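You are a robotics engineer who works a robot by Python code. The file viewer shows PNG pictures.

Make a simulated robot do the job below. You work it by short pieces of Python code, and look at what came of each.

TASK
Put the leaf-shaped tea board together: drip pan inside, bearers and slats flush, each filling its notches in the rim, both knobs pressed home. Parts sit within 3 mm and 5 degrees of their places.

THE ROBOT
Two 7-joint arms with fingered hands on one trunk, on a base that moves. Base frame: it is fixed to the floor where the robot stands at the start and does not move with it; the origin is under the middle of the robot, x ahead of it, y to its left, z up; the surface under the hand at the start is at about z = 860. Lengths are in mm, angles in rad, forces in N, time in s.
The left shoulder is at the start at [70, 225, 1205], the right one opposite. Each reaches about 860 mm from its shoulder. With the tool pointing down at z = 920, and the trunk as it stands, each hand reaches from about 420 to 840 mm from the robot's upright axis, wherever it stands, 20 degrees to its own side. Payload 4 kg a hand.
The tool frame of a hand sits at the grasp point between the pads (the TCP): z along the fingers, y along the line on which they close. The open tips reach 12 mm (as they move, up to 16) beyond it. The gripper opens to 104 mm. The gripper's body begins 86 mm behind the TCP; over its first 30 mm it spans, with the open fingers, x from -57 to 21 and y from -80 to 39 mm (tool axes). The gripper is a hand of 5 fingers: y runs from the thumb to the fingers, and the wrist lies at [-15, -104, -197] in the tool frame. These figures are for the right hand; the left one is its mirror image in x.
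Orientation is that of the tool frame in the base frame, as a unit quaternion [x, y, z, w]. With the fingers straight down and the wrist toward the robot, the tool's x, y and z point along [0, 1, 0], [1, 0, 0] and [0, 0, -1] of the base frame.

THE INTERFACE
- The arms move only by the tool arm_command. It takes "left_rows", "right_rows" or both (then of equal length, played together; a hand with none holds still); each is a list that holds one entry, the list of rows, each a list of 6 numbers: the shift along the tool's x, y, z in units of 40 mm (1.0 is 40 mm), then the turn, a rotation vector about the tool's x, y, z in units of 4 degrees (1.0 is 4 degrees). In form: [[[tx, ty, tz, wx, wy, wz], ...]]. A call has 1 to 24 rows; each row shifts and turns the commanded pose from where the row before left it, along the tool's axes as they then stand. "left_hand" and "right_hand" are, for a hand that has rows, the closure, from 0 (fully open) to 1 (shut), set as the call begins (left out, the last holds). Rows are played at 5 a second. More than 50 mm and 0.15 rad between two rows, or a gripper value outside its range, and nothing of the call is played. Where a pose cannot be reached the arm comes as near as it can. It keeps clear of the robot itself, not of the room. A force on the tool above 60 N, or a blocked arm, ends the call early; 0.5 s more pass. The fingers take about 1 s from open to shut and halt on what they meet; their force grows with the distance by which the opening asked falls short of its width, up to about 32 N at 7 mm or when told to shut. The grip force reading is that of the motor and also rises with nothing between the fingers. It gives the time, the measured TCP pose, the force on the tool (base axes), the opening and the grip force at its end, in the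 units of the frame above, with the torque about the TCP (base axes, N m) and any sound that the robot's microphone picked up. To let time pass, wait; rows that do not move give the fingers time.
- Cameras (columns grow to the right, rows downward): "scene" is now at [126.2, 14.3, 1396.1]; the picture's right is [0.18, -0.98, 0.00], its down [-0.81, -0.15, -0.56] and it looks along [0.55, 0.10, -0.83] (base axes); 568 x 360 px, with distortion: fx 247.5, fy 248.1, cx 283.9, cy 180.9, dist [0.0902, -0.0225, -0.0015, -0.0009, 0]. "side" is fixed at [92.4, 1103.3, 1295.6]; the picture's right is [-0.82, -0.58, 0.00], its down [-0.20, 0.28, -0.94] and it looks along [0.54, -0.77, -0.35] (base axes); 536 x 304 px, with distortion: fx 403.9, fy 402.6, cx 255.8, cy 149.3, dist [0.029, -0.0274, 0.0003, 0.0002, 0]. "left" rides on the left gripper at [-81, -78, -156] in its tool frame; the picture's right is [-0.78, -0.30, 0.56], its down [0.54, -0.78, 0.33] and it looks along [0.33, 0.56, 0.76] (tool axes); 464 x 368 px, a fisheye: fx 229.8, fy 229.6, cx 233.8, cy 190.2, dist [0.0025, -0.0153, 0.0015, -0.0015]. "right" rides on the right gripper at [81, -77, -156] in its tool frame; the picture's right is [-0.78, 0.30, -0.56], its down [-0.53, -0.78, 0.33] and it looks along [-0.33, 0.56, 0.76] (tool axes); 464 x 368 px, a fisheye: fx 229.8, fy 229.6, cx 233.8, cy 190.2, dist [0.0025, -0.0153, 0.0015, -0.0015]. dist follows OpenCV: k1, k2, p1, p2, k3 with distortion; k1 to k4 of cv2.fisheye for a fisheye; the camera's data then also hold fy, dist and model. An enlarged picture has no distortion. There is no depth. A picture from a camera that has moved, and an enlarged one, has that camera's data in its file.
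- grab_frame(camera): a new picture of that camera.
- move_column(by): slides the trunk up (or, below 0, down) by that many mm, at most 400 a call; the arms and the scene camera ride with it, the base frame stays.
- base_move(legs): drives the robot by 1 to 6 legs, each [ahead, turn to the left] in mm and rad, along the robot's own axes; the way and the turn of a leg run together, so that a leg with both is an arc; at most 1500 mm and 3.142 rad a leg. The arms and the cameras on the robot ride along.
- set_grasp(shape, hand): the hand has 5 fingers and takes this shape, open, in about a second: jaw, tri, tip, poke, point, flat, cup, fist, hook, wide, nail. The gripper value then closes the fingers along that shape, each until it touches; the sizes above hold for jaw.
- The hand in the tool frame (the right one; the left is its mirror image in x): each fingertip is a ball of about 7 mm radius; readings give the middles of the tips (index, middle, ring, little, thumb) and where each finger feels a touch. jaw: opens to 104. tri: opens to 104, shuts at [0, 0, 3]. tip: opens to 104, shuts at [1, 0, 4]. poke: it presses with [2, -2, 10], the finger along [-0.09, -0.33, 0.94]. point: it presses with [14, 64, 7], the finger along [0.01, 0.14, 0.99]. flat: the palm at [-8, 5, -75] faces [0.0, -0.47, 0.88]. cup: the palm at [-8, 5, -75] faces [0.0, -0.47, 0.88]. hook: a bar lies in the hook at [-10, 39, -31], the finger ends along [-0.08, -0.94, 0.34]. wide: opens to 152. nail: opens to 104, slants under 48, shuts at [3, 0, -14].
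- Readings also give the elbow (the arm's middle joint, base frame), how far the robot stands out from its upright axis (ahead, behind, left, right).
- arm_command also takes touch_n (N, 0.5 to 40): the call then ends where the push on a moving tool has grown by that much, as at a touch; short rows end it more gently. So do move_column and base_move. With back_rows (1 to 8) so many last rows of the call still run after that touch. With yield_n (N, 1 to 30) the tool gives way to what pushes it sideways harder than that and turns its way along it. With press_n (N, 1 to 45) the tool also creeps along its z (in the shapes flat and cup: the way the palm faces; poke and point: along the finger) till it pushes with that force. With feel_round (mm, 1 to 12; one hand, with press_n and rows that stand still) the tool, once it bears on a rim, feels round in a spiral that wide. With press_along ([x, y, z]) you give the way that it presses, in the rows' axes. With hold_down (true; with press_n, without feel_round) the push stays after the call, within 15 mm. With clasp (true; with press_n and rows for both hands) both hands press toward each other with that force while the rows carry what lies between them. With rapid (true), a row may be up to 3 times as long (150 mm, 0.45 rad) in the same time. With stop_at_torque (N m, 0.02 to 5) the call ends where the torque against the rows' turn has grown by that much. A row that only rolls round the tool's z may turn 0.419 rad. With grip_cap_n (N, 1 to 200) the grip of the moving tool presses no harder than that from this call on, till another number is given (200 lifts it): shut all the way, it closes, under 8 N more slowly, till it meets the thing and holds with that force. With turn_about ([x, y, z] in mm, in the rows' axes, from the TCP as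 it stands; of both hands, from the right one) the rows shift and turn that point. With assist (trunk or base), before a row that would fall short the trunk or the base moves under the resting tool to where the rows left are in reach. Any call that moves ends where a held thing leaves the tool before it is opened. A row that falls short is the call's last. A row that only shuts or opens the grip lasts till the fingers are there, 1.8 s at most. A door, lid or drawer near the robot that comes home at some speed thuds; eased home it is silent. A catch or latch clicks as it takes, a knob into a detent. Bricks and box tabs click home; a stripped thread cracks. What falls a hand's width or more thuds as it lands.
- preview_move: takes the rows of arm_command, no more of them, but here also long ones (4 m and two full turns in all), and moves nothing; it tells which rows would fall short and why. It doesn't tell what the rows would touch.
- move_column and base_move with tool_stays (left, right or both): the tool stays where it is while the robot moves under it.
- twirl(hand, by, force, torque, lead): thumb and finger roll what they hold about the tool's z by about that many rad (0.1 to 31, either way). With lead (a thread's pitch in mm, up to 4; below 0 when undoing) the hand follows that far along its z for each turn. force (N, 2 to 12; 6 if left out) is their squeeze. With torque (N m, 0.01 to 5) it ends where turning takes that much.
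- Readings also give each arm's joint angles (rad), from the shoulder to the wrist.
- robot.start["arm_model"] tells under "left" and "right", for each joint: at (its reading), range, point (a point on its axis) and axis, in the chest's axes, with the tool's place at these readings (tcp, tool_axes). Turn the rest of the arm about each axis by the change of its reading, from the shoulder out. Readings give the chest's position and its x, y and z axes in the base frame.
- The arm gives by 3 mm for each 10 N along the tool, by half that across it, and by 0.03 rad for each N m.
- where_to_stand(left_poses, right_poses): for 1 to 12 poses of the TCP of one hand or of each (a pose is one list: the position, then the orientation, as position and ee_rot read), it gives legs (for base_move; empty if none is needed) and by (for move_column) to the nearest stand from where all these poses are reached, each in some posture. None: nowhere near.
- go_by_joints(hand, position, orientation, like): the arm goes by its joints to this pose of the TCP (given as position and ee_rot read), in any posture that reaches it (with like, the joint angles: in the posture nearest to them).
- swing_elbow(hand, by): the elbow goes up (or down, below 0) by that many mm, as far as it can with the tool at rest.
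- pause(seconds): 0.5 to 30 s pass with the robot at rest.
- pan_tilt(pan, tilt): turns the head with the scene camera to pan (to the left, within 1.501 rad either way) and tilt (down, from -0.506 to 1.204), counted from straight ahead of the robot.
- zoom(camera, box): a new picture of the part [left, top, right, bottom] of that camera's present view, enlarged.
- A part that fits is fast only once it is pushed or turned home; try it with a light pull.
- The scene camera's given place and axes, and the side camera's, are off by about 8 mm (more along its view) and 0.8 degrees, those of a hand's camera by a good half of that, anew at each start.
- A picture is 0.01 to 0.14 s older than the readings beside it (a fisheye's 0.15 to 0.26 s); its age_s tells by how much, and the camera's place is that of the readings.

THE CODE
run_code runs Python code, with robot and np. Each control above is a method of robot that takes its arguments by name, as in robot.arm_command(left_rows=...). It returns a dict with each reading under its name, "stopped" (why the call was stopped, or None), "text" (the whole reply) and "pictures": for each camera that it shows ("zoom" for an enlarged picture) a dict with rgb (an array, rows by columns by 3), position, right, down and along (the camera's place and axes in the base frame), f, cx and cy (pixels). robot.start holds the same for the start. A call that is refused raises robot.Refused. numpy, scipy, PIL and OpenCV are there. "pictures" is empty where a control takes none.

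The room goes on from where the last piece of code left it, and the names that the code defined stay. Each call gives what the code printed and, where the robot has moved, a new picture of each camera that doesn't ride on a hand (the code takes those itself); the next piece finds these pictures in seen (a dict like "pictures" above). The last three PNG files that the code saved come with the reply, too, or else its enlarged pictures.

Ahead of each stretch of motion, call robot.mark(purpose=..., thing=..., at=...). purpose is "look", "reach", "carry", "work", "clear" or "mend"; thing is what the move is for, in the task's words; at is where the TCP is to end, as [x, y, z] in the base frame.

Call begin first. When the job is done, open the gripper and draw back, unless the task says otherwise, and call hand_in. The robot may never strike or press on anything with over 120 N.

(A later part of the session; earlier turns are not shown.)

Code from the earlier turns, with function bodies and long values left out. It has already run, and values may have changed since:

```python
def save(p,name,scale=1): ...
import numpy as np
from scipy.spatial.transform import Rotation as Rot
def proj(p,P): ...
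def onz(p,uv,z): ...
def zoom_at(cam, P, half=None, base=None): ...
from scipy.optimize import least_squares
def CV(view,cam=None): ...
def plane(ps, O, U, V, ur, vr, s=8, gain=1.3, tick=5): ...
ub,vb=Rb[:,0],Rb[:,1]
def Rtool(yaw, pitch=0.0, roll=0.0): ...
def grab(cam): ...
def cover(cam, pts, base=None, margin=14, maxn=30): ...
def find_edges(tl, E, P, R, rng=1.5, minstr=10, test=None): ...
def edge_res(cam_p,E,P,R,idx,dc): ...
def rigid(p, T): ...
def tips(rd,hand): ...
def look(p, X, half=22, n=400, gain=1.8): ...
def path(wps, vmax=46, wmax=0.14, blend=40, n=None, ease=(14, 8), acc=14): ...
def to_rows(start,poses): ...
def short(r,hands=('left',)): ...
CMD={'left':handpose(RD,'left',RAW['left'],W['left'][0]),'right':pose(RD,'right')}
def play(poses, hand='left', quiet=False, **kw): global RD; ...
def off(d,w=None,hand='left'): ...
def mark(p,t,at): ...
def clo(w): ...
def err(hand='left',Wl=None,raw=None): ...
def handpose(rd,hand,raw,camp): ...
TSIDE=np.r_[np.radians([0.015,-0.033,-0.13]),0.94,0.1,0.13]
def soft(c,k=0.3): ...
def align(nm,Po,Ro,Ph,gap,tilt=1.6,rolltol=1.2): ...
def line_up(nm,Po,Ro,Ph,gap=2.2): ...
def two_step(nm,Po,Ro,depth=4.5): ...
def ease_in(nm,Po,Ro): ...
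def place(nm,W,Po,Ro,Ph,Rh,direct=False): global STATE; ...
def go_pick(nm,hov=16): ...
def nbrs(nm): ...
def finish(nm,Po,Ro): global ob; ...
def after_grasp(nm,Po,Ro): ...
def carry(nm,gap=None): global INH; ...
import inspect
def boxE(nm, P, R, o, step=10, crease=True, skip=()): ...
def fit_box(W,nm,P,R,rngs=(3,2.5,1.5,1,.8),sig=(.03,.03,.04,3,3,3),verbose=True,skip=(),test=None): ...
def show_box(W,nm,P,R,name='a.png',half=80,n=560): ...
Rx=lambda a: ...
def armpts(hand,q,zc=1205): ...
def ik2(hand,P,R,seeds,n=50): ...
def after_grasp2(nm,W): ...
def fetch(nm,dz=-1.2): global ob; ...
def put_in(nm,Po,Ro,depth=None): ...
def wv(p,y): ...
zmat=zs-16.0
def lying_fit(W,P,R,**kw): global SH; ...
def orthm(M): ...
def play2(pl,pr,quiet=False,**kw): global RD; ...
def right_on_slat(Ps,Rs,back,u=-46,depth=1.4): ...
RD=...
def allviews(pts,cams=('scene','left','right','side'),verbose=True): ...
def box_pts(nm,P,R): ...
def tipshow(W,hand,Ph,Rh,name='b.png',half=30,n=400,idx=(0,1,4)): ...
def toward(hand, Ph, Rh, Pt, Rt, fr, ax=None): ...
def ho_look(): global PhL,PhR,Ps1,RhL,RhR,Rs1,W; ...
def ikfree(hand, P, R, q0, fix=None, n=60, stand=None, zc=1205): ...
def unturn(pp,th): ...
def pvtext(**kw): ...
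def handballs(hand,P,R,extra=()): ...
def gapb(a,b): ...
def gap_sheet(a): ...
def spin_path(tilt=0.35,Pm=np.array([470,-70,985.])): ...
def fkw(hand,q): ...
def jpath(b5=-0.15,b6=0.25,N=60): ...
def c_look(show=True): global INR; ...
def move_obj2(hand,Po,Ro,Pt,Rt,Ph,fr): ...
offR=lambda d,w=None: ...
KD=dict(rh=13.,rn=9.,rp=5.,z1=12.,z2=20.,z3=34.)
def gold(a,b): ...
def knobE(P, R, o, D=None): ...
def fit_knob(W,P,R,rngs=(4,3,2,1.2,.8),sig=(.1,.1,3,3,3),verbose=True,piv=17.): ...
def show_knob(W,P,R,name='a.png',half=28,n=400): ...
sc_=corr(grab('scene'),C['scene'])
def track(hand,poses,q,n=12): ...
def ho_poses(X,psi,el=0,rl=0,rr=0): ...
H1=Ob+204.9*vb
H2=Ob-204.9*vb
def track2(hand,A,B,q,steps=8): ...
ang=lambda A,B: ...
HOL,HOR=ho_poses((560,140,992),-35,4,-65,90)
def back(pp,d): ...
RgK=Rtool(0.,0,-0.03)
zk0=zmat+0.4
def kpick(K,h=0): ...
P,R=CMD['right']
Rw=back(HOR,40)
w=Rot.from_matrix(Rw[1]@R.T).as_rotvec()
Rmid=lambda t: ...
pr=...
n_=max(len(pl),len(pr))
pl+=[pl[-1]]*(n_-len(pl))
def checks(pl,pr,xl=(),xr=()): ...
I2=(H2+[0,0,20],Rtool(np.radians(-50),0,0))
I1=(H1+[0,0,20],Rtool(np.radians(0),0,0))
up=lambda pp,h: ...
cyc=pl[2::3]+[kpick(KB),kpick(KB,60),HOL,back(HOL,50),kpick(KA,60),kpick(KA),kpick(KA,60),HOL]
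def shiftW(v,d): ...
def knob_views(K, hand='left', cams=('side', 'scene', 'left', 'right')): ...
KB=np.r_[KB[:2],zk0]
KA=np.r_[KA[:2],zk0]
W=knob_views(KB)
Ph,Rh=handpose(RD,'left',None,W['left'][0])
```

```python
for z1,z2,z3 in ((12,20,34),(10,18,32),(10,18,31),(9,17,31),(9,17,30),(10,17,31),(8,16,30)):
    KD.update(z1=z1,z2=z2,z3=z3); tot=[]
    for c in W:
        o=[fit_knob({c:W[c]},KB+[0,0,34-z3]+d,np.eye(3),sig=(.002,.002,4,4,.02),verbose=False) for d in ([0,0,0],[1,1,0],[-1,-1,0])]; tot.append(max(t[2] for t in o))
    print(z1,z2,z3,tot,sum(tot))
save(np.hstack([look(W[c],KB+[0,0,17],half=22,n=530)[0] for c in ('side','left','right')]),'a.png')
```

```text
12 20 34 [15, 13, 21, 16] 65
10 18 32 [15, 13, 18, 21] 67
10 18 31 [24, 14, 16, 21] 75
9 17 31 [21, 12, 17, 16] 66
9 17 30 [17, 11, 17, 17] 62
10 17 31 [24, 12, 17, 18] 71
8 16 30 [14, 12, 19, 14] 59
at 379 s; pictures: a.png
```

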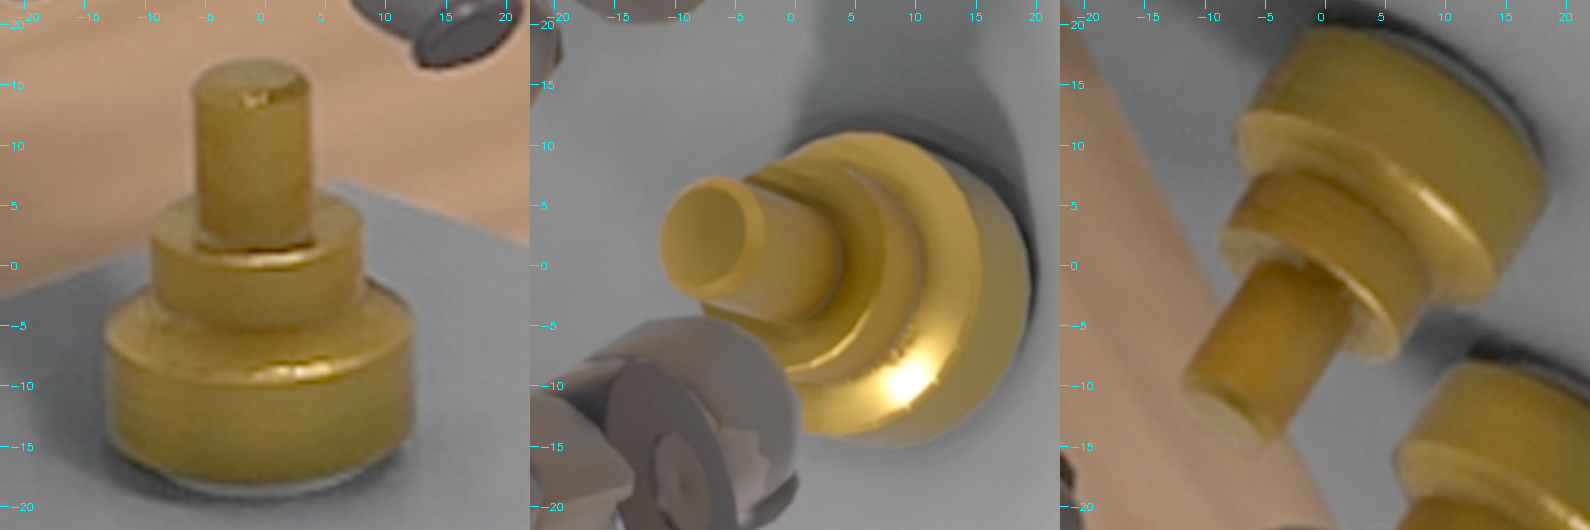

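```python
def knobE(P,R,o,D=None):
    # origin: middle of the head's face, z toward the peg; silhouettes as seen from o
    c=(o-P)@R; E=[]; ph=np.arctan2(c[1],c[0]); rho=np.hypot(c[0],c[1])
    for r,zz in ((13,(4.2,6.5,8.8)),(9,(14.6,17.2)),(4.95,(23,25.6,28.2,30.8))):
        for s in (1,-1):
            a=ph+s*np.arccos(min(r/max(rho,r+1),1)); n=np.array([np.cos(a),np.sin(a),0])
            for z in zz: E.append([r*n+[0,0,z],[0,0,1],n,1.2])
    up=c[2]>17
    for r,z,side,k in ((12.85,2.0,1 if up else -1,9),(4.6,33.3,-1 if up else 1,5),(12.85,11.0,-1 if up else 1,9),(8.8,19.7,-1 if up else 1,7)):
        for da in np.linspace(-1.15,1.15,k):
            a=ph+da+(0 if side>0 else np.pi); n=np.array([np.cos(a),np.sin(a),0]); m=r*n+[0,0,z]
            d=(c-m)/np.linalg.norm(c-m); t=np.array([-n[1],n[0],0]); N=np.cross(d,t); N/=np.linalg.norm(N); N*=np.sign(N@(n*0.3+np.array([0,0,-1 if z<3 else 1])))
            ts=np.linspace(0.6,40,80)[:,None]*d+m; rr=np.hypot(ts[:,0],ts[:,1]); ts2=m-np.linspace(0.6,40,80)[:,None]*d; r2=np.hypot(ts2[:,0],ts2[:,1])
            prof=lambda z:np.where((z>2.5)&(z<11),12.6,np.where((z>=11)&(z<19.5),8.8,np.where((z>=19.5)&(z<33),4.6,0)))
            if (rr<prof(ts[:,2])-.2).any() or (r2<prof(ts2[:,2])-.2).any(): continue
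            E.append([m,t,N,0.12*r])
    return [np.array([e[k] for e in E],float) for k in range(4)]
zk0=zmat+0.4; KB[2]=KA[2]=zk0
W=knob_views(KB); Ph,Rh=handpose(RD,'left',None,W['left'][0]); err('left',W['left']); print('hand vs knob',Ph-KB)
tipshow(W,'left',Ph,Rh,'b.png'); show_knob(W,KB,np.eye(3))
```

```text
side 20 [-0.09  0.31 -0.72]
scene 15 [-0.46 -0.9  -0.73]
left 21 [-1.49 -0.52 -0.01]
right 23 [0.08 0.6  1.35]
read-cmd [ 1.44 -0.04 -1.3 ] [-0.32  0.26 -0.  ]  cam-cmd [-0.7  -1.93 -1.77] [-0.35  0.2   0.17]
hand vs knob [-0.7  -1.93 51.03]
at 379 s; pictures: b.png, a.png
```

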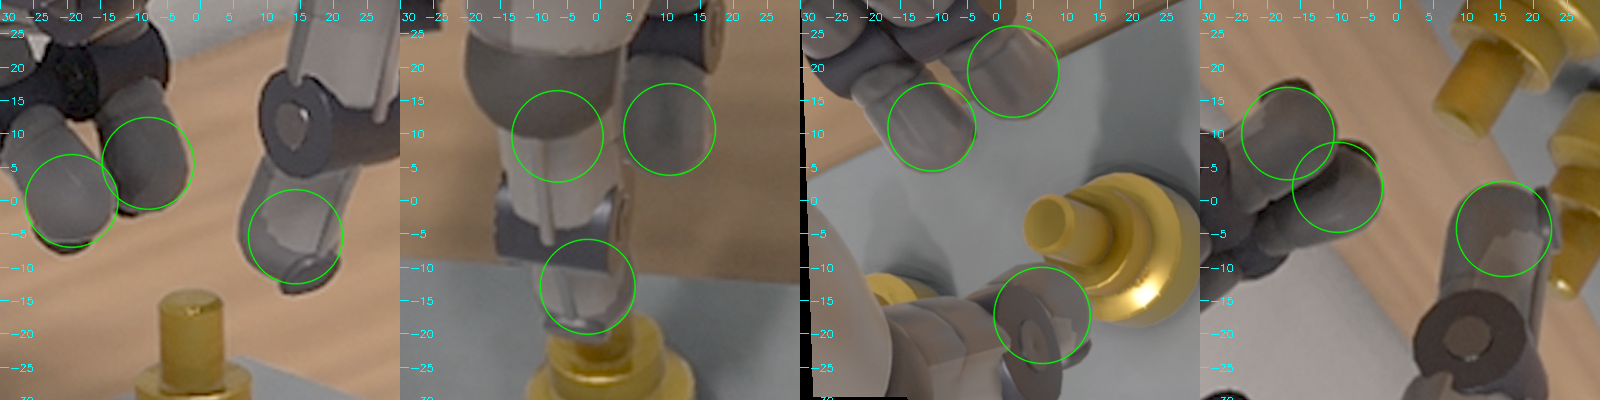

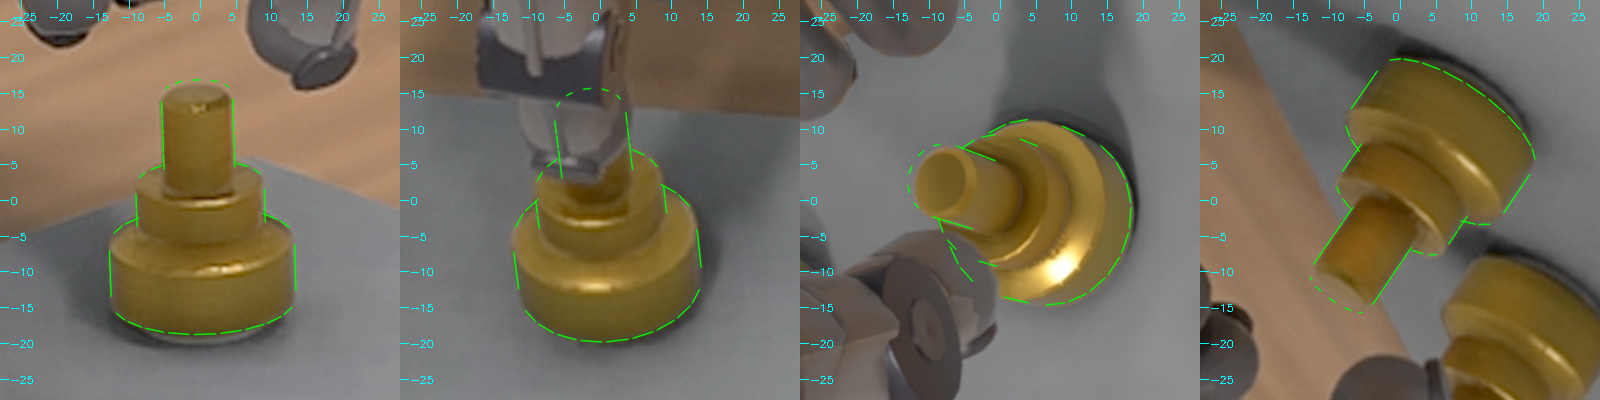

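```python
src=inspect.getsource(knobE).replace('(4.6,33.3,','(4.5,32.6,').replace('(23,25.6,28.2,30.8)','(22.8,25.2,27.7,30.1)'); exec(src)
CMD['left']=(Ph,CMD['left'][1])
Pt=KB+[0,0,30.5]-2.8*RgK[:,1]*[1,1,0]
ps=toward('left',Ph,Rh,Pt,Rh,[(.5,.12),(1,.34),(1,.58),(1,.8),(1,.94),1],ax=np.array([0,0,1.]))
r=play(ps,touch_n=3,quiet=True)
if r['stopped']: short(r)
else:
    r=play([CMD['left']]*3,left_hand=1.0,grip_cap_n=8); print(RD['left_fingertips'])
save(zoom_at('side',KB+[0,0,30],half=25),'a.png',2); save(zoom_at('left',KB+[0,0,25],half=50),'b.png',2)
```

```text
t 382.0 left P [793.3 306.  900.9] yaw 0.17 z [0.027, -0.004, -1.0] F [-0.4, 0.8, 1.2] T [0.05, 0.0, 0.0] w 0.9 g 8.0 q [1.255, 1.356, -1.543, 1.707, 0.794, -1.018, 1.3]
    ['left_mean force: [0.24, 0.33, 0.85]', 'left_touch: [[-5.6, 2.8, 4.2], [3.7, 5.9, 11.9], -, -, [0.3, -5.5, 3.6]]', 'right_mean force: [-0.05, -0.09, -0.11]', "left joints allow a turn about the tool's z of: [2.443, -2.443]"]
[[-9.7, 5.9, 5.1], [9.2, 8.5, 5.2], [25.4, -6.8, -63.9], [36.3, -7.2, -68.3], [0.5, -9.1, 2.8]]
at 382 s; pictures: scene, side, a.png, b.png
```

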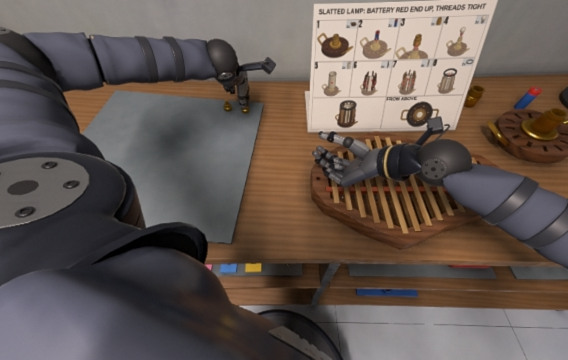

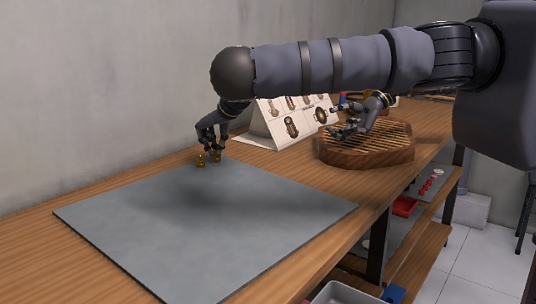

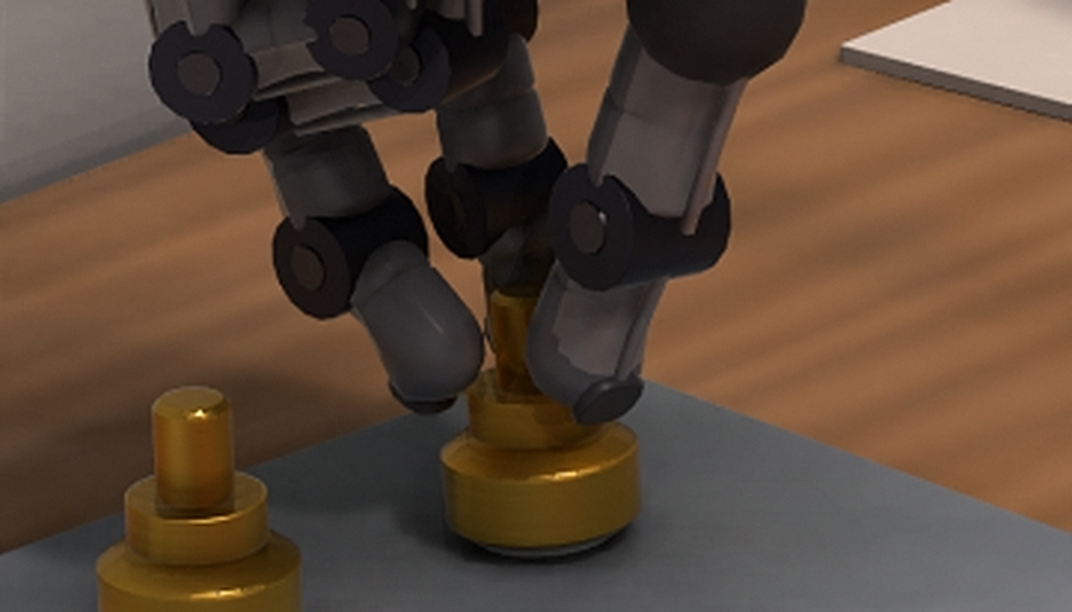

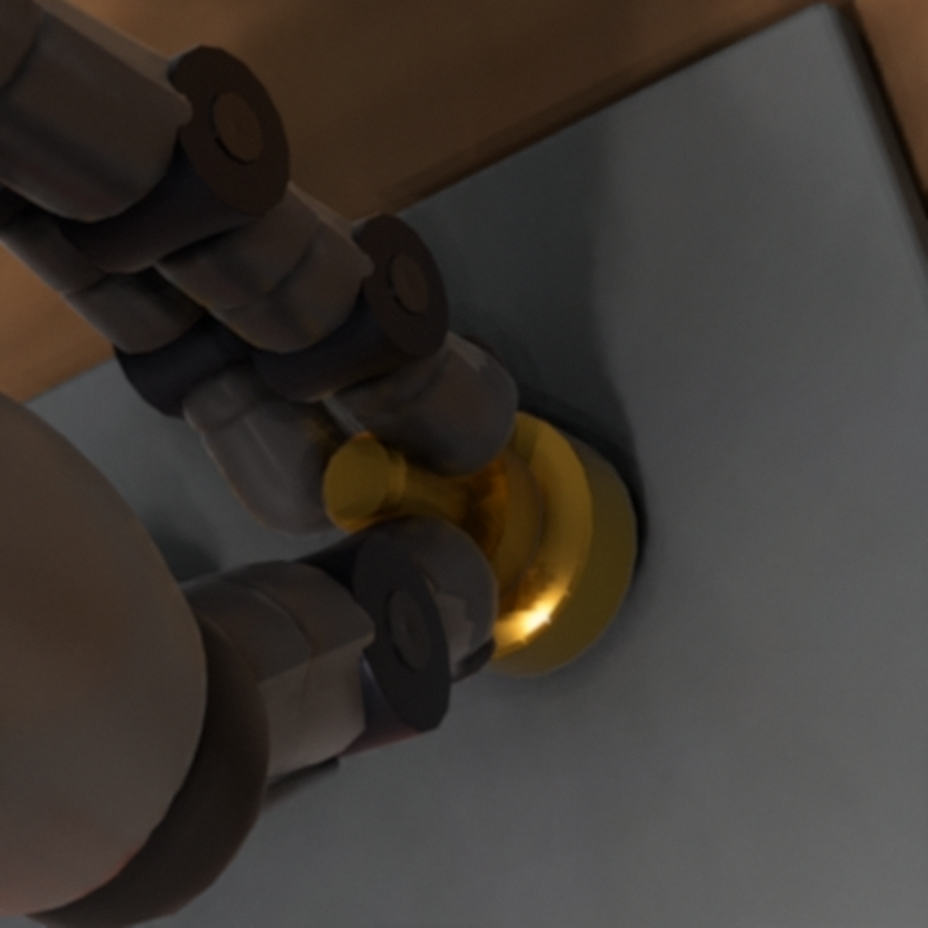

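```python
mark('carry','knob',HOL[0])
r=play([off([0,0,z]) for z in (1.5,4,7,9,9,9,9)]); print(RD['left_fingertips'])
def held_knob(hand,P0,R0,cams=('side','scene','left','right'),shifts=None,show=True,keys=None):
    pts=np.array([[dx,dy,dz] for dx in (-20,20) for dy in (-20,20) for dz in (-6,17,40)])@R0.T+P0
    if keys is None: W,RAW=allviews(pts,cams,verbose=False)
    else:
        W={c:CV(cover(c,pts),c) for c in cams}; W={c:v for c,v in W.items() if v}
        if 'side' in W: W['side']=[rigid(t,TSIDE) for t in W['side']]
    return W
W=held_knob('left',KB+[0,0,9],np.eye(3),cams=('side','left'),keys=0)
Ph,Rh=handpose(RD,'left',None,W['left'][0]); err('left',W['left'])
for c in W:
    o=[fit_knob({c:W[c]},KB+[dx,dy,8.5],np.eye(3),sig=(.1,.1,3,3,.3),verbose=False) for dx in (-2,0,2) for dy in (0,2)]; Q,Sx,n_=max(o,key=lambda t:t[2]); print(c,n_,Q-KB,Sx[:,2],(Q-Ph)@Rh)
    if c=='left': INK=((Q-Ph)@Rh,Rh.T@Sx); im2=show_knob({c:W[c]},Q,Sx,None,n=500)
    else: im1=show_knob({c:W[c]},Q,Sx,None,n=500)
save(np.hstack([im1,im2]),'a.png')
```

```text
t 383.5 left P [792.2 305.2 908.5] yaw 0.00 z [0.023, -0.006, -1.0] F [0.5, -0.8, -0.3] T [0.0, -0.02, -0.01] w 0.8 g 8.0 q [1.265, 1.36, -1.531, 1.717, 0.808, -1.037, 1.286]
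    ['left_mean force: [0.23, 0.12, -0.53]', 'left_touch: [[-4.9, 3.1, 4.9], [5.2, 6.0, 12.2], -, -, [-0.1, -4.9, 4.4]]', 'right_mean force: [0.35, 0.04, 0.07]', "left joints allow a turn about the tool's z of: [2.443, -2.618]"]
[[-9.7, 5.9, 5.1], [8.9, 7.4, 5.3], [25.2, -4.9, -65.9], [37.4, -5.4, -70.3], [0.5, -9.1, 2.8]]
read-cmd [ 1.64  2.96 -0.2 ] [-0.32  0.42 -0.  ]  cam-cmd [0.8  0.73 0.63] [-0.24  0.18  0.28]
side 12 [-4.25 -3.86  8.72] [0.1  0.07 0.99] [-4.45 -3.12 31.36]
left 12 [-4.1  -0.37  8.51] [0.11 0.05 0.99] [-0.95 -2.96 31.55]
at 384 s; pictures: scene, side, a.png
```

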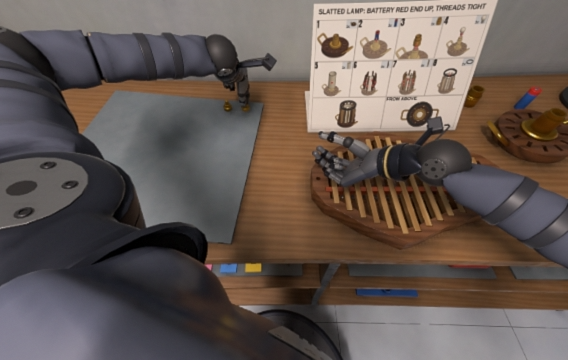

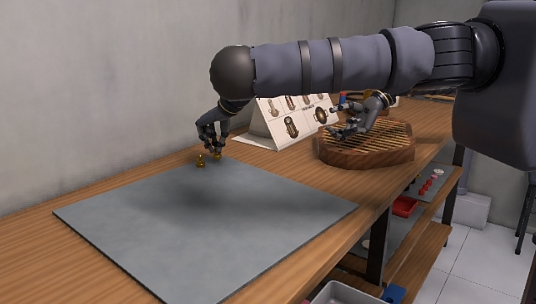

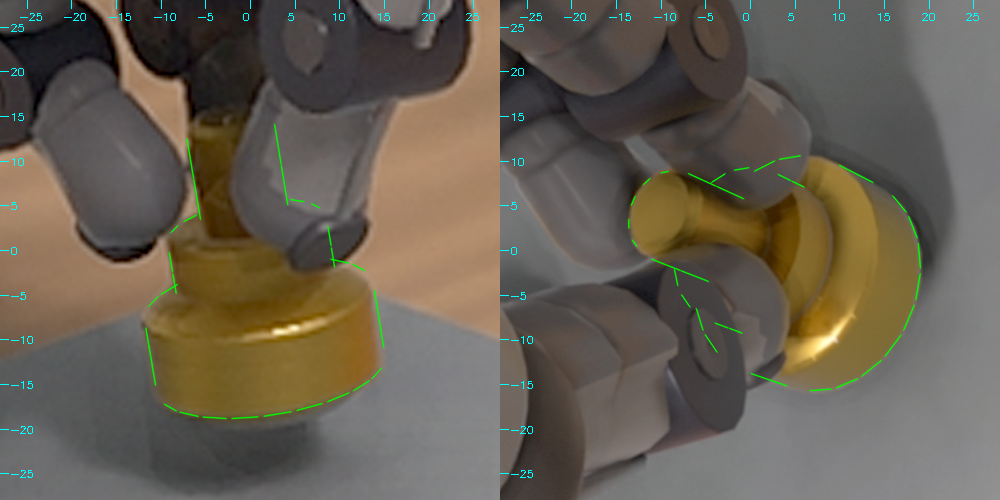

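```python
P,R=CMD['left']; w=Rot.from_matrix(HOL[1]@R.T).as_rotvec(); Rmid=lambda t:Rot.from_rotvec(w*t).as_matrix()@R
pl=path([(P,R),(P+[-8,-4,50],Rmid(0.04)),(HOL[0]-55*HOL[1][:,2],Rmid(0.88)),HOL],blend=[35,40],ease=(10,6),vmax=44,wmax=0.135,acc=12); print(len(pl))
kb=np.array([[0,-2,25,15.]]); checks(pl,[CMD['right']]*len(pl),xl=kb)
pt_=pvtext(left_rows=[to_rows(CMD['left'],pl)]); print(pt_)
if pt_==['every row is in reach']:
    r=play(pl+[pl[-1]]*4)
    Pk,Rk=HOL[0]+HOL[1]@INK[0],HOL[1]@INK[1]
    W=held_knob('left',Pk,Rk); err('left',W['left']); err('right',W['right'])
    PhL,RhL=handpose(RD,'left',None,W['left'][0]); PhR,RhR=handpose(RD,'right',None,W['right'][0])
    Pk,Rk=PhL+RhL@INK[0],RhL@INK[1]
    show_knob(W,Pk,Rk,half=35)
```

```text
16
gap hands [177, 188, 206, 212, 204, 195, 175, 153, 133, 112, 92, 73, 49, 26, 11, 6]
sheet 73 146 [73, 73, 75, 80, 85]
low L [878, 899, 919, 925, 930, 935, 941, 947, 953, 958, 956, 955, 953, 949, 946, 945]
low R [938, 938, 938, 938, 938, 938, 938, 938, 938, 938, 938, 938, 938, 938, 938, 938]
['every row is in reach']
t 387.6 left P [580.  166.  995.7] yaw -26.91 z [-0.575, -0.815, -0.068] F [0.0, 0.3, -0.9] T [0.01, -0.02, 0.02] w 0.0 g 8.1 q [1.1, 1.506, -1.428, 1.881, 2.402, -0.792, 1.23]
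    ['left_mean force: [-0.08, -0.36, -0.34]', 'left_touch: [[-3.6, 3.7, 4.5], [4.7, 4.6, 3.5], -, -, [0.0, -3.4, 2.5]]', 'right_mean force: [-0.21, 0.0, 0.22]', "left joints allow a turn about the tool's z of: [0.349, -1.92]"]
read-cmd [2.38 0.83 1.55] [-0.14 -0.03 -0.19]  cam-cmd [1.02 0.25 1.43] [-0.05  0.18 -0.28]
read-cmd [ 0.83  1.46 -0.11] [-0.25  0.05  0.36]  cam-cmd [ 0.49 -0.3   0.53] [-0.06  0.1   0.22]
at 388 s; pictures: scene, side, a.png
```

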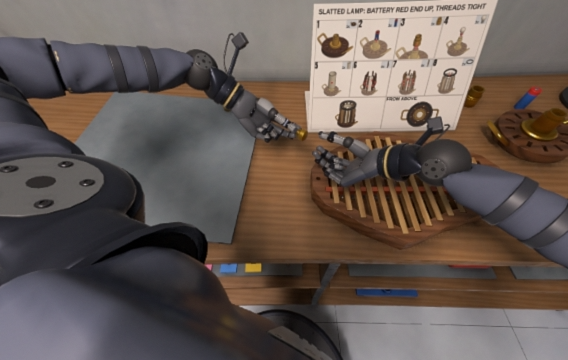

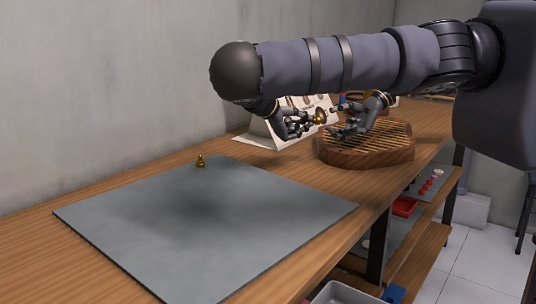

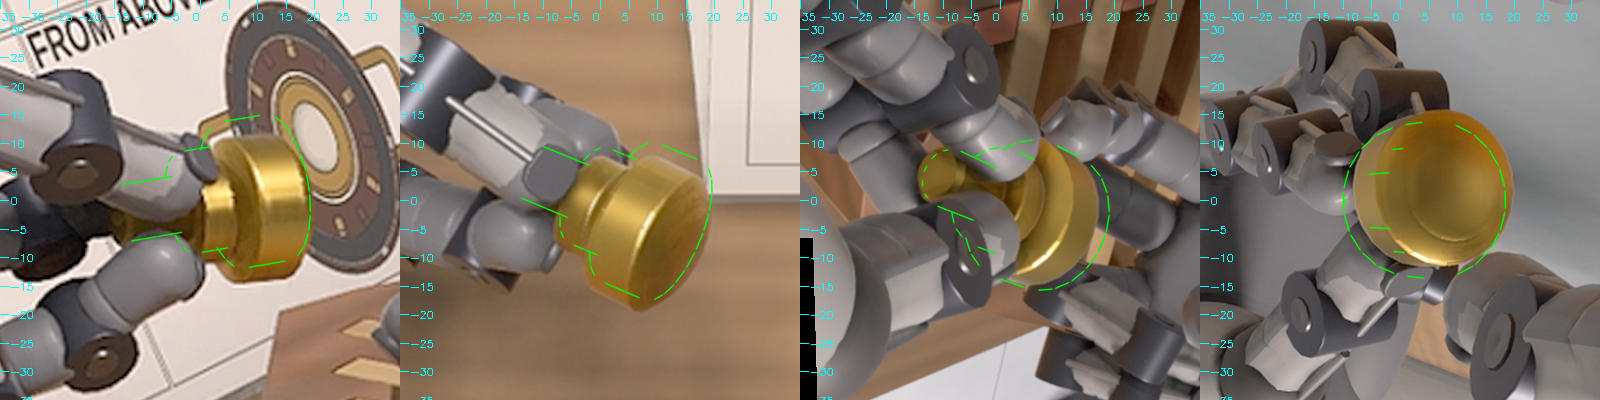

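```python
def best_knob(W,P,R,piv=27.,span=0.1,show=True,half=28):
    o=[]
    for a,b in ((0,0),(span,0),(-span,0),(0,span),(0,-span)):
        Rn=R@Rot.from_rotvec([a,b,0]).as_matrix()
        try: o.append(fit_knob(W,P+R[:,2]*piv-Rn[:,2]*piv,Rn,verbose=False))
        except Exception as e: pass
    Q,Sx,n=max(o,key=lambda t:t[2]); Q,Sx,n=fit_knob(W,Q,Sx,rngs=(1.5,1,.8))
    if show: show_knob(W,Q,Sx,half=half)
    return Q,Sx
Pk,Rk=best_knob(W,PhL+RhL@[0,1.5,30.5],RhL@Rx(np.pi))
print('in left',(Pk-PhL)@RhL,Rk[:,2]@RhL,'in right',(Pk-PhR)@RhR,Rk[:,2]@RhR)
tipshow(W,'right',PhR,RhR,'b.png',half=35); print(RD['right_fingertips'])
```

```text
fit {'side': (5, 2, -0.3), 'scene': (6, 2, 0.07), 'left': (8, 8, 0.06), 'right': (6, 6, 0.0)} cost 18.1
in left [ 1.08 -0.68 31.76] [-0.01  0.09 -1.  ] in right [-1.17 -1.16 38.37] [0.05 0.07 1.  ]
[[9.1, 24.1, 4.3], [-8.7, 25.5, 3.9], [-24.2, -7.1, -55.4], [-36.8, -8.0, -62.1], [0.0, -27.2, 3.4]]
at 388 s; pictures: a.png, b.png
```

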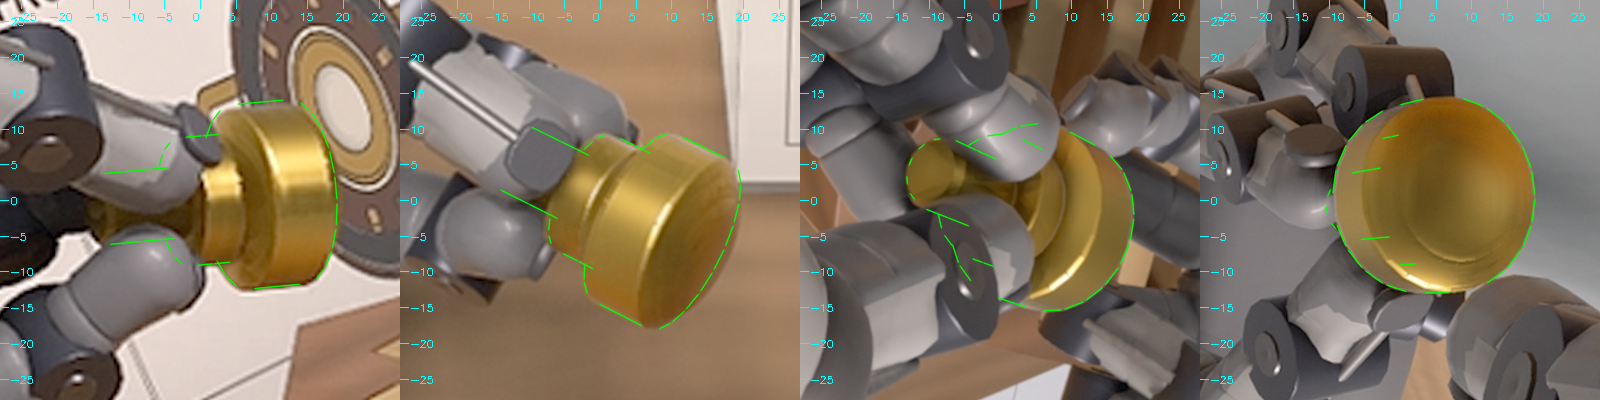

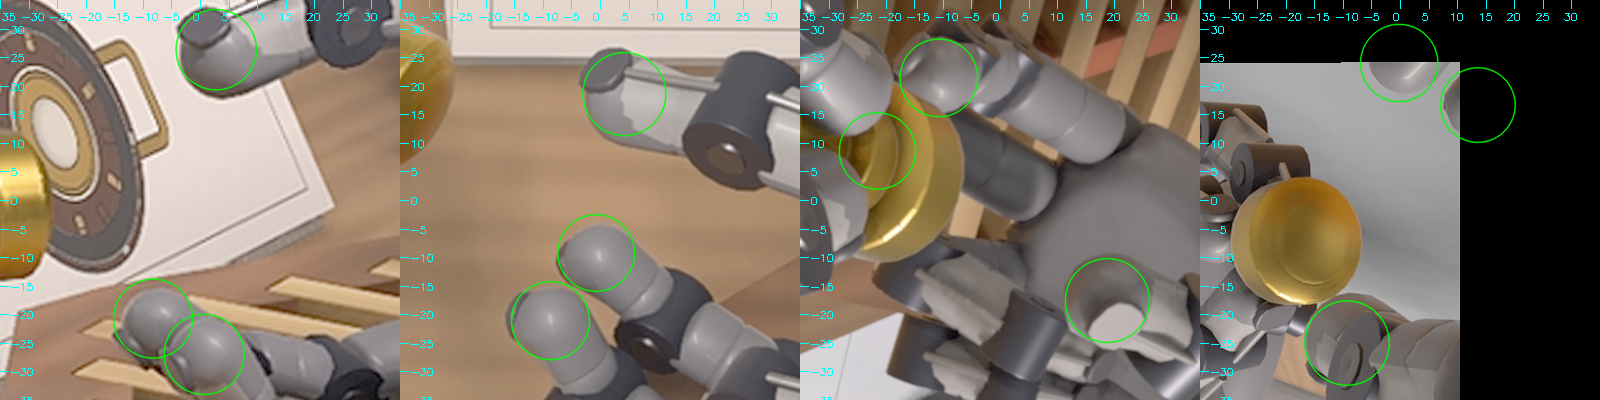

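```python
def gold(a,b):
    s=lambda x:(x[1]-x[2])/(x[1]+4.); return s(a)>0.3 and s(a)>s(b)+0.08 and a[1]>0.64*a[0]
Pk,Rk=best_knob(W,Pk,Rk,span=0.05,show=False); print('in right',(Pk-PhR)@RhR,Rk[:,2]@RhR)
def align_z(R,z):
    a=np.cross(R[:,2],z); s=np.linalg.norm(a); return Rot.from_rotvec(a/max(s,1e-9)*np.arctan2(s,R[:,2]@z)).as_matrix()@R
CMD['right']=(PhR,CMD['right'][1])
Rt=align_z(RhR,Rk[:,2]); Pt=Pk+2.6*Rk[:,2]-1.0*Rt[:,1]
mark('reach','knob',Pt)
ps=toward('right',PhR,RhR,Pt,Rt,[(.35,.12),(.7,.33),(1,.55),(1,.75),(1,.9),1])
r=play(ps+[ps[-1]]*3,hand='right',touch_n=2.5,quiet=True)
if r['stopped']: short(r,('right',))
def kho_look():
    global W,PhL,RhL,PhR,RhR,Pk,Rk
    W=held_knob('left',Pk,Rk); PhL,RhL=handpose(RD,'left',None,W['left'][0]); PhR,RhR=handpose(RD,'right',None,W['right'][0]); err('right',W['right']); P0=Pk
    Pk,Rk=best_knob(W,Pk,Rk,span=0.05); print('moved',Pk-P0,'in right',(Pk-PhR)@RhR,Rk[:,2]@RhR,'head middle',(Pk+6.5*Rk[:,2]-PhR)@RhR)
kho_look()
```

```text
fit {'side': (7, 2, -0.41), 'scene': (8, 4, 0.07), 'left': (10, 10, 0.04), 'right': (15, 15, -0.04)} cost 31.0
in right [-0.98 -1.24 38.37] [0.03 0.08 1.  ]
read-cmd [ 1.2  -0.07 -0.15] [ 0.08 -0.03 -0.31]  cam-cmd [0.4  0.44 0.2 ] [ 0.17  0.05 -0.24]
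  fit {'side': (10, 8, -0.04), 'scene': (10, 8, -0.03), 'left': (13, 13, 0.01), 'right': (13, 12, 0.02)} cost 23.9
moved [-0.77  0.76 -0.51] in right [-1.11  1.71 -3.04] [ 0.03 -0.    1.  ] head middle [-0.92  1.68  3.45]
at 390 s; pictures: scene, side, a.png
```

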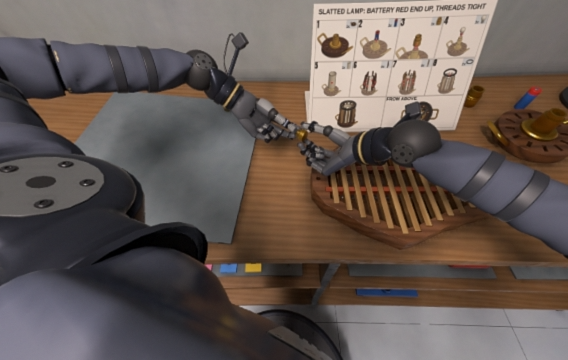

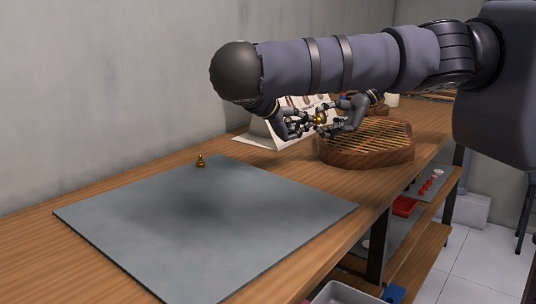

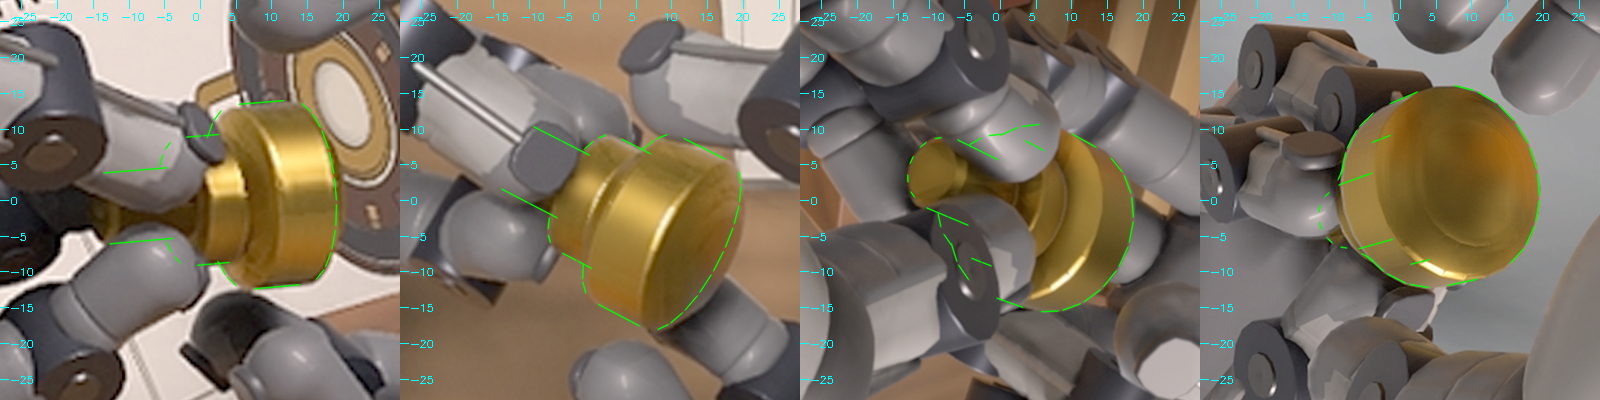

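```python
d=RhR@[-0.6,0.3,0]
r=play([offR(d)]*4,hand='right',right_hand=1.0,grip_cap_n=18); print(RD['right_fingertips'])
kho_look()
```

```text
t 391.9 right P [562.3 142.3 994.2] yaw -135.03 z [0.601, 0.799, -0.013] F [-0.1, -0.3, -0.4] T [-0.03, 0.01, -0.02] w 18.7 g 12.7 q [1.279, 0.169, -1.555, 1.62, -1.691, 0.648, -0.213]
    ['left_mean force: [0.1, -0.44, 0.45]', 'left_touch: [[-4.5, 2.4, 4.3], [5.0, 4.0, 3.6], -, -, [1.4, -3.3, 4.4]]', 'right_mean force: [0.3, 0.19, -0.13]', 'right_touch: [[6.8, 11.0, 4.1], [-6.7, 12.0, 4.2], -, -, [0.9, -11.9, 3.0]]', "right joints allow a turn about the tool's z of: [4.712, -0.873]"]
[[9.3, 14.4, 4.0], [-9.0, 16.0, 4.5], [-25.4, -7.2, -62.9], [-36.6, -6.7, -69.0], [-0.1, -16.3, 3.3]]
read-cmd [ 1.78 -0.32 -0.15] [ 0.03  0.07 -0.21]  cam-cmd [ 0.9  -0.19  0.25] [ 0.12  0.08 -0.27]
  fit {'side': (4, 2, 0.03), 'scene': (8, 6, 0.09), 'left': (9, 9, 0.12), 'right': (10, 8, 0.05)} cost 22.9
moved [ 0.11 -0.07  0.61] in right [-1.14  0.85 -2.84] [0.04 0.01 1.  ] head middle [-0.87  0.89  3.66]
at 392 s; pictures: scene, side, a.png
```

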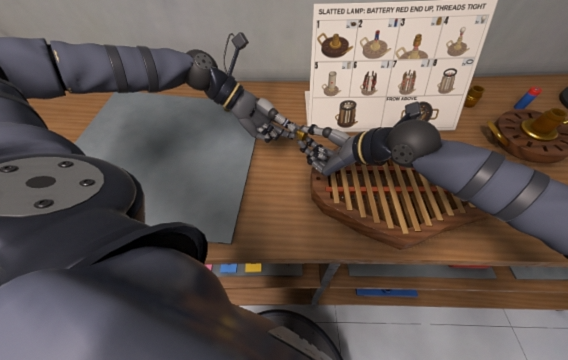

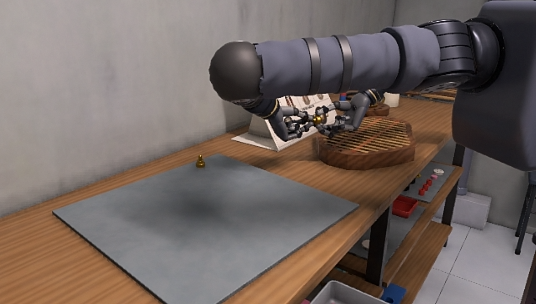

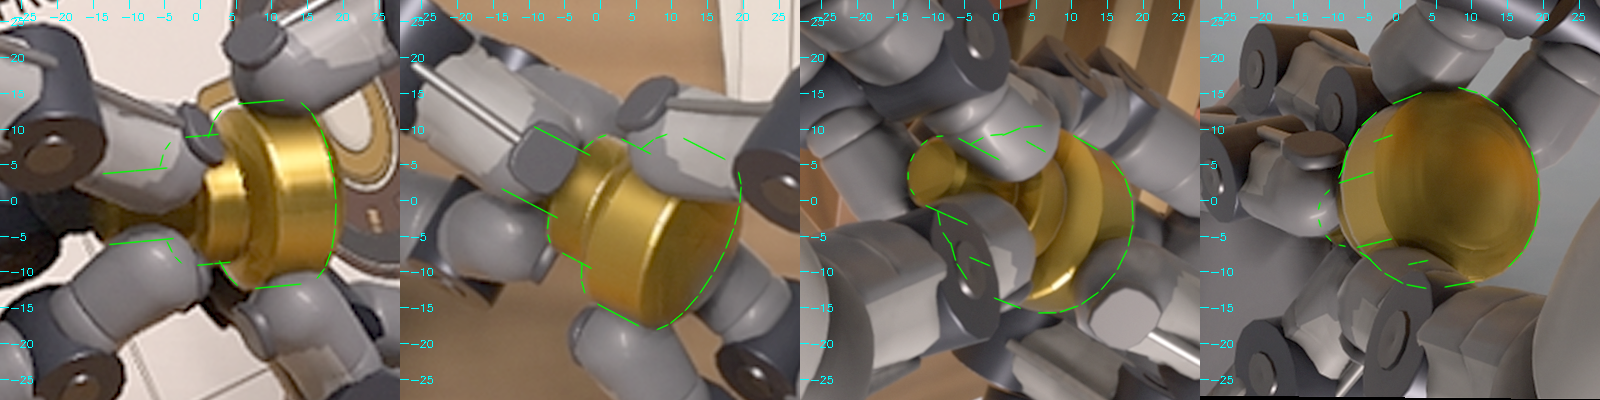

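```python
CMD['left']=(PhL,CMD['left'][1]); zL=-Rk[:,2]
mark('clear','knob',CMD['left'][0]-42*zL)
r=play([off([0,0,0])]*2+[off(-zL*t) for t in (3,10,22,35,42,42,42)],left_hand=clo(21),quiet=True); short(r,('right',))
kho_look(); INKR=((Pk-PhR)@RhR,RhR.T@Rk); print('peg tip in right',(Pk+33*Rk[:,2]-PhR)@RhR)
```

```text
t 394.6 right P [562.3 142.1 994.3] yaw -124.42 z [0.601, 0.799, -0.01] F [-0.2, -0.6, -0.6] T [0.0, 0.03, 0.01] w 18.7 g 12.6 q [1.279, 0.169, -1.555, 1.621, -1.689, 0.648, -0.213]
    ['left_mean force: [-0.39, 0.26, 0.1]', 'right_mean force: [0.06, -0.07, 0.11]', 'right_touch: [[6.4, 10.4, 3.8], [-7.1, 12.0, 3.7], -, -, [0.3, -11.8, 3.7]]', "left joints allow a turn about the tool's z of: [0.349, -1.745]"]
read-cmd [ 1.78 -0.52 -0.05] [ 0.05 -0.11 -0.23]  cam-cmd [ 0.86 -0.2   0.39] [ 0.15  0.07 -0.27]
  fit {'side': (14, 13, 0.01), 'scene': (11, 9, -0.13), 'left': (13, 9, 0.06), 'right': (12, 10, 0.02)} cost 28.8
moved [-0.   -0.08  0.14] in right [-1.06  0.84 -2.88] [0.03 0.01 1.  ] head middle [-0.89  0.93  3.62]
peg tip in right [-0.2   1.3  30.11]
at 395 s; pictures: scene, side, a.png
```

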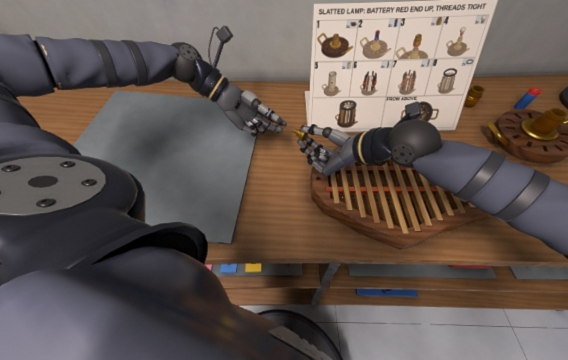

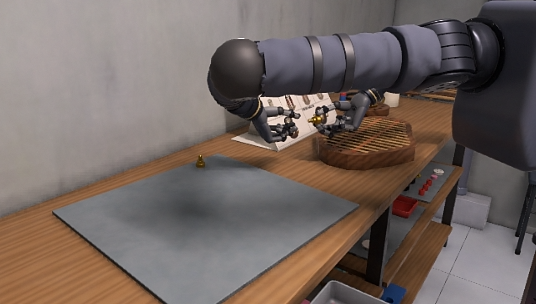

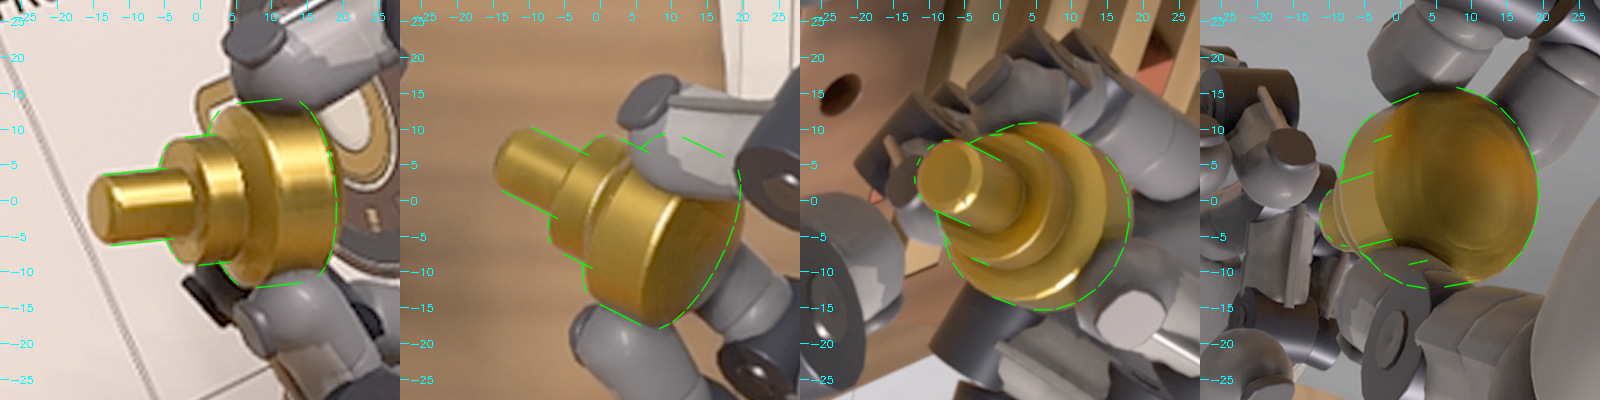

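```python
def holeE(r=5.25,n=16):
    a=np.arange(n)*2*np.pi/n; N=np.stack([np.cos(a),np.sin(a),0*a],1); return [r*N,np.stack([-N[:,1],N[:,0],0*a],1),-N,np.full(n,0.7)]
def darkhole(a,b): return a.sum()>1.15*b.sum() and a[1]<0.8*a[0] and a[0]>1.15*a[2]
def fit_hole(W,H):
    x=np.array([0,0,5.25])
    for rg_ in (2,1.2,.8):
        E=holeE(x[2]); ms={c:find_edges(W[c],E,H+[x[0],x[1],0],np.eye(3),rg_,test=darkhole,minstr=6) for c in W}; cs=[c for c in W if len(ms[c][0])]
        s=least_squares(lambda x:np.concatenate([edge_res(W[c][0],holeE(x[2]),H+[x[0],x[1],0],np.eye(3),ms[c][0],ms[c][1])/0.15 for c in cs]),x,loss='cauchy',f_scale=1.5); x=s.x
    print({c:len(ms[c][0]) for c in cs},x,np.median(abs(s.fun))*.15); return H+[x[0],x[1],0]
hp=np.array([H_+[dx,dy,0] for H_ in (H1,H2) for dx in (-12,12) for dy in (-12,12)])
Wh,RAW=allviews(hp,verbose=False)
H1m=fit_hole(Wh,H1); H2m=fit_hole({c:Wh[c] for c in ('scene','side')},H2)
save(np.hstack([plane(Wh[c],H_,-vb,ub,(-14,14),(-14,14),s=12) for c,H_ in (('scene',H1m),('left',H1m),('scene',H2m),('side',H2m))]),'a.png')
print('lamp handle',onz(Wh['scene'][0],proj(Wh['scene'][0],onz(sc_,[[489,122],[503,143]],900)),900).round(0))
def knob_over(H,yaw,h):
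    # hand pose with the knob upright, peg tip h above the hole
    R=Rtool(np.radians(yaw),0,0); z=R@INKR[1][:,2]; a=np.cross(z,[0,0,-1.]); R=Rot.from_rotvec(a).as_matrix()@R
    return H+[0,0,h]-R@(INKR[0]+33*INKR[1][:,2]),R
CMD['right']=(PhR,CMD['right'][1]); I2=knob_over(H2m,-50,6)
P,R=CMD['right']; w=Rot.from_matrix(I2[1]@R.T).as_rotvec(); Rmid=lambda t:Rot.from_rotvec(w*t).as_matrix()@R
pr=path([(P,R),(P-45*R[:,2],Rmid(0.05)),(I2[0]+[0,35,45],Rmid(0.93)),I2],blend=[40,35],ease=(12,6),vmax=46,wmax=0.14,acc=14)
P,R=CMD['left']; w=Rot.from_matrix(RgK@R.T).as_rotvec(); RmidL=lambda t:Rot.from_rotvec(w*t).as_matrix()@R
pl=path([(P,R),(kpick(KA,62)[0]+[-12,-8,0],RmidL(0.95)),kpick(KA,22)],blend=[35],ease=(14,6),vmax=46,acc=14,n=len(pr)-1); pl+=[pl[-1]]*(len(pr)-len(pl))
print(len(pl),len(pr)); checks(pl,pr,xr=np.array([[0,1,22,9.]]))
print(pvtext(left_rows=[to_rows(CMD['left'],pl)],right_rows=[to_rows(CMD['right'],pr+[])]))
```

```text
{'scene': 16, 'left': 16, 'right': 16, 'side': 16} [-0.11  0.02  5.23] 0.12738284454206905
{'side': 16} [ 0.09 -0.52  5.28] 0.07782349211647954
lamp handle [[ 680. -365.  900.]
 [ 604. -363.  900.]]
18 18
gap hands [33, 68, 112, 156, 200, 244, 289, 335, 380, 417, 419, 422, 426, 433, 444, 454, 459, 461]
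sheet 91 130 [91, 92, 96, 101, 104]
low L [946, 947, 948, 949, 951, 953, 955, 955, 952, 950, 947, 944, 942, 936, 918, 903, 898, 898]
low R [946, 947, 949, 951, 953, 957, 960, 964, 965, 963, 961, 959, 958, 957, 951, 930, 915, 910]
['every row is in reach']
at 395 s; pictures: scene, side, a.png
```

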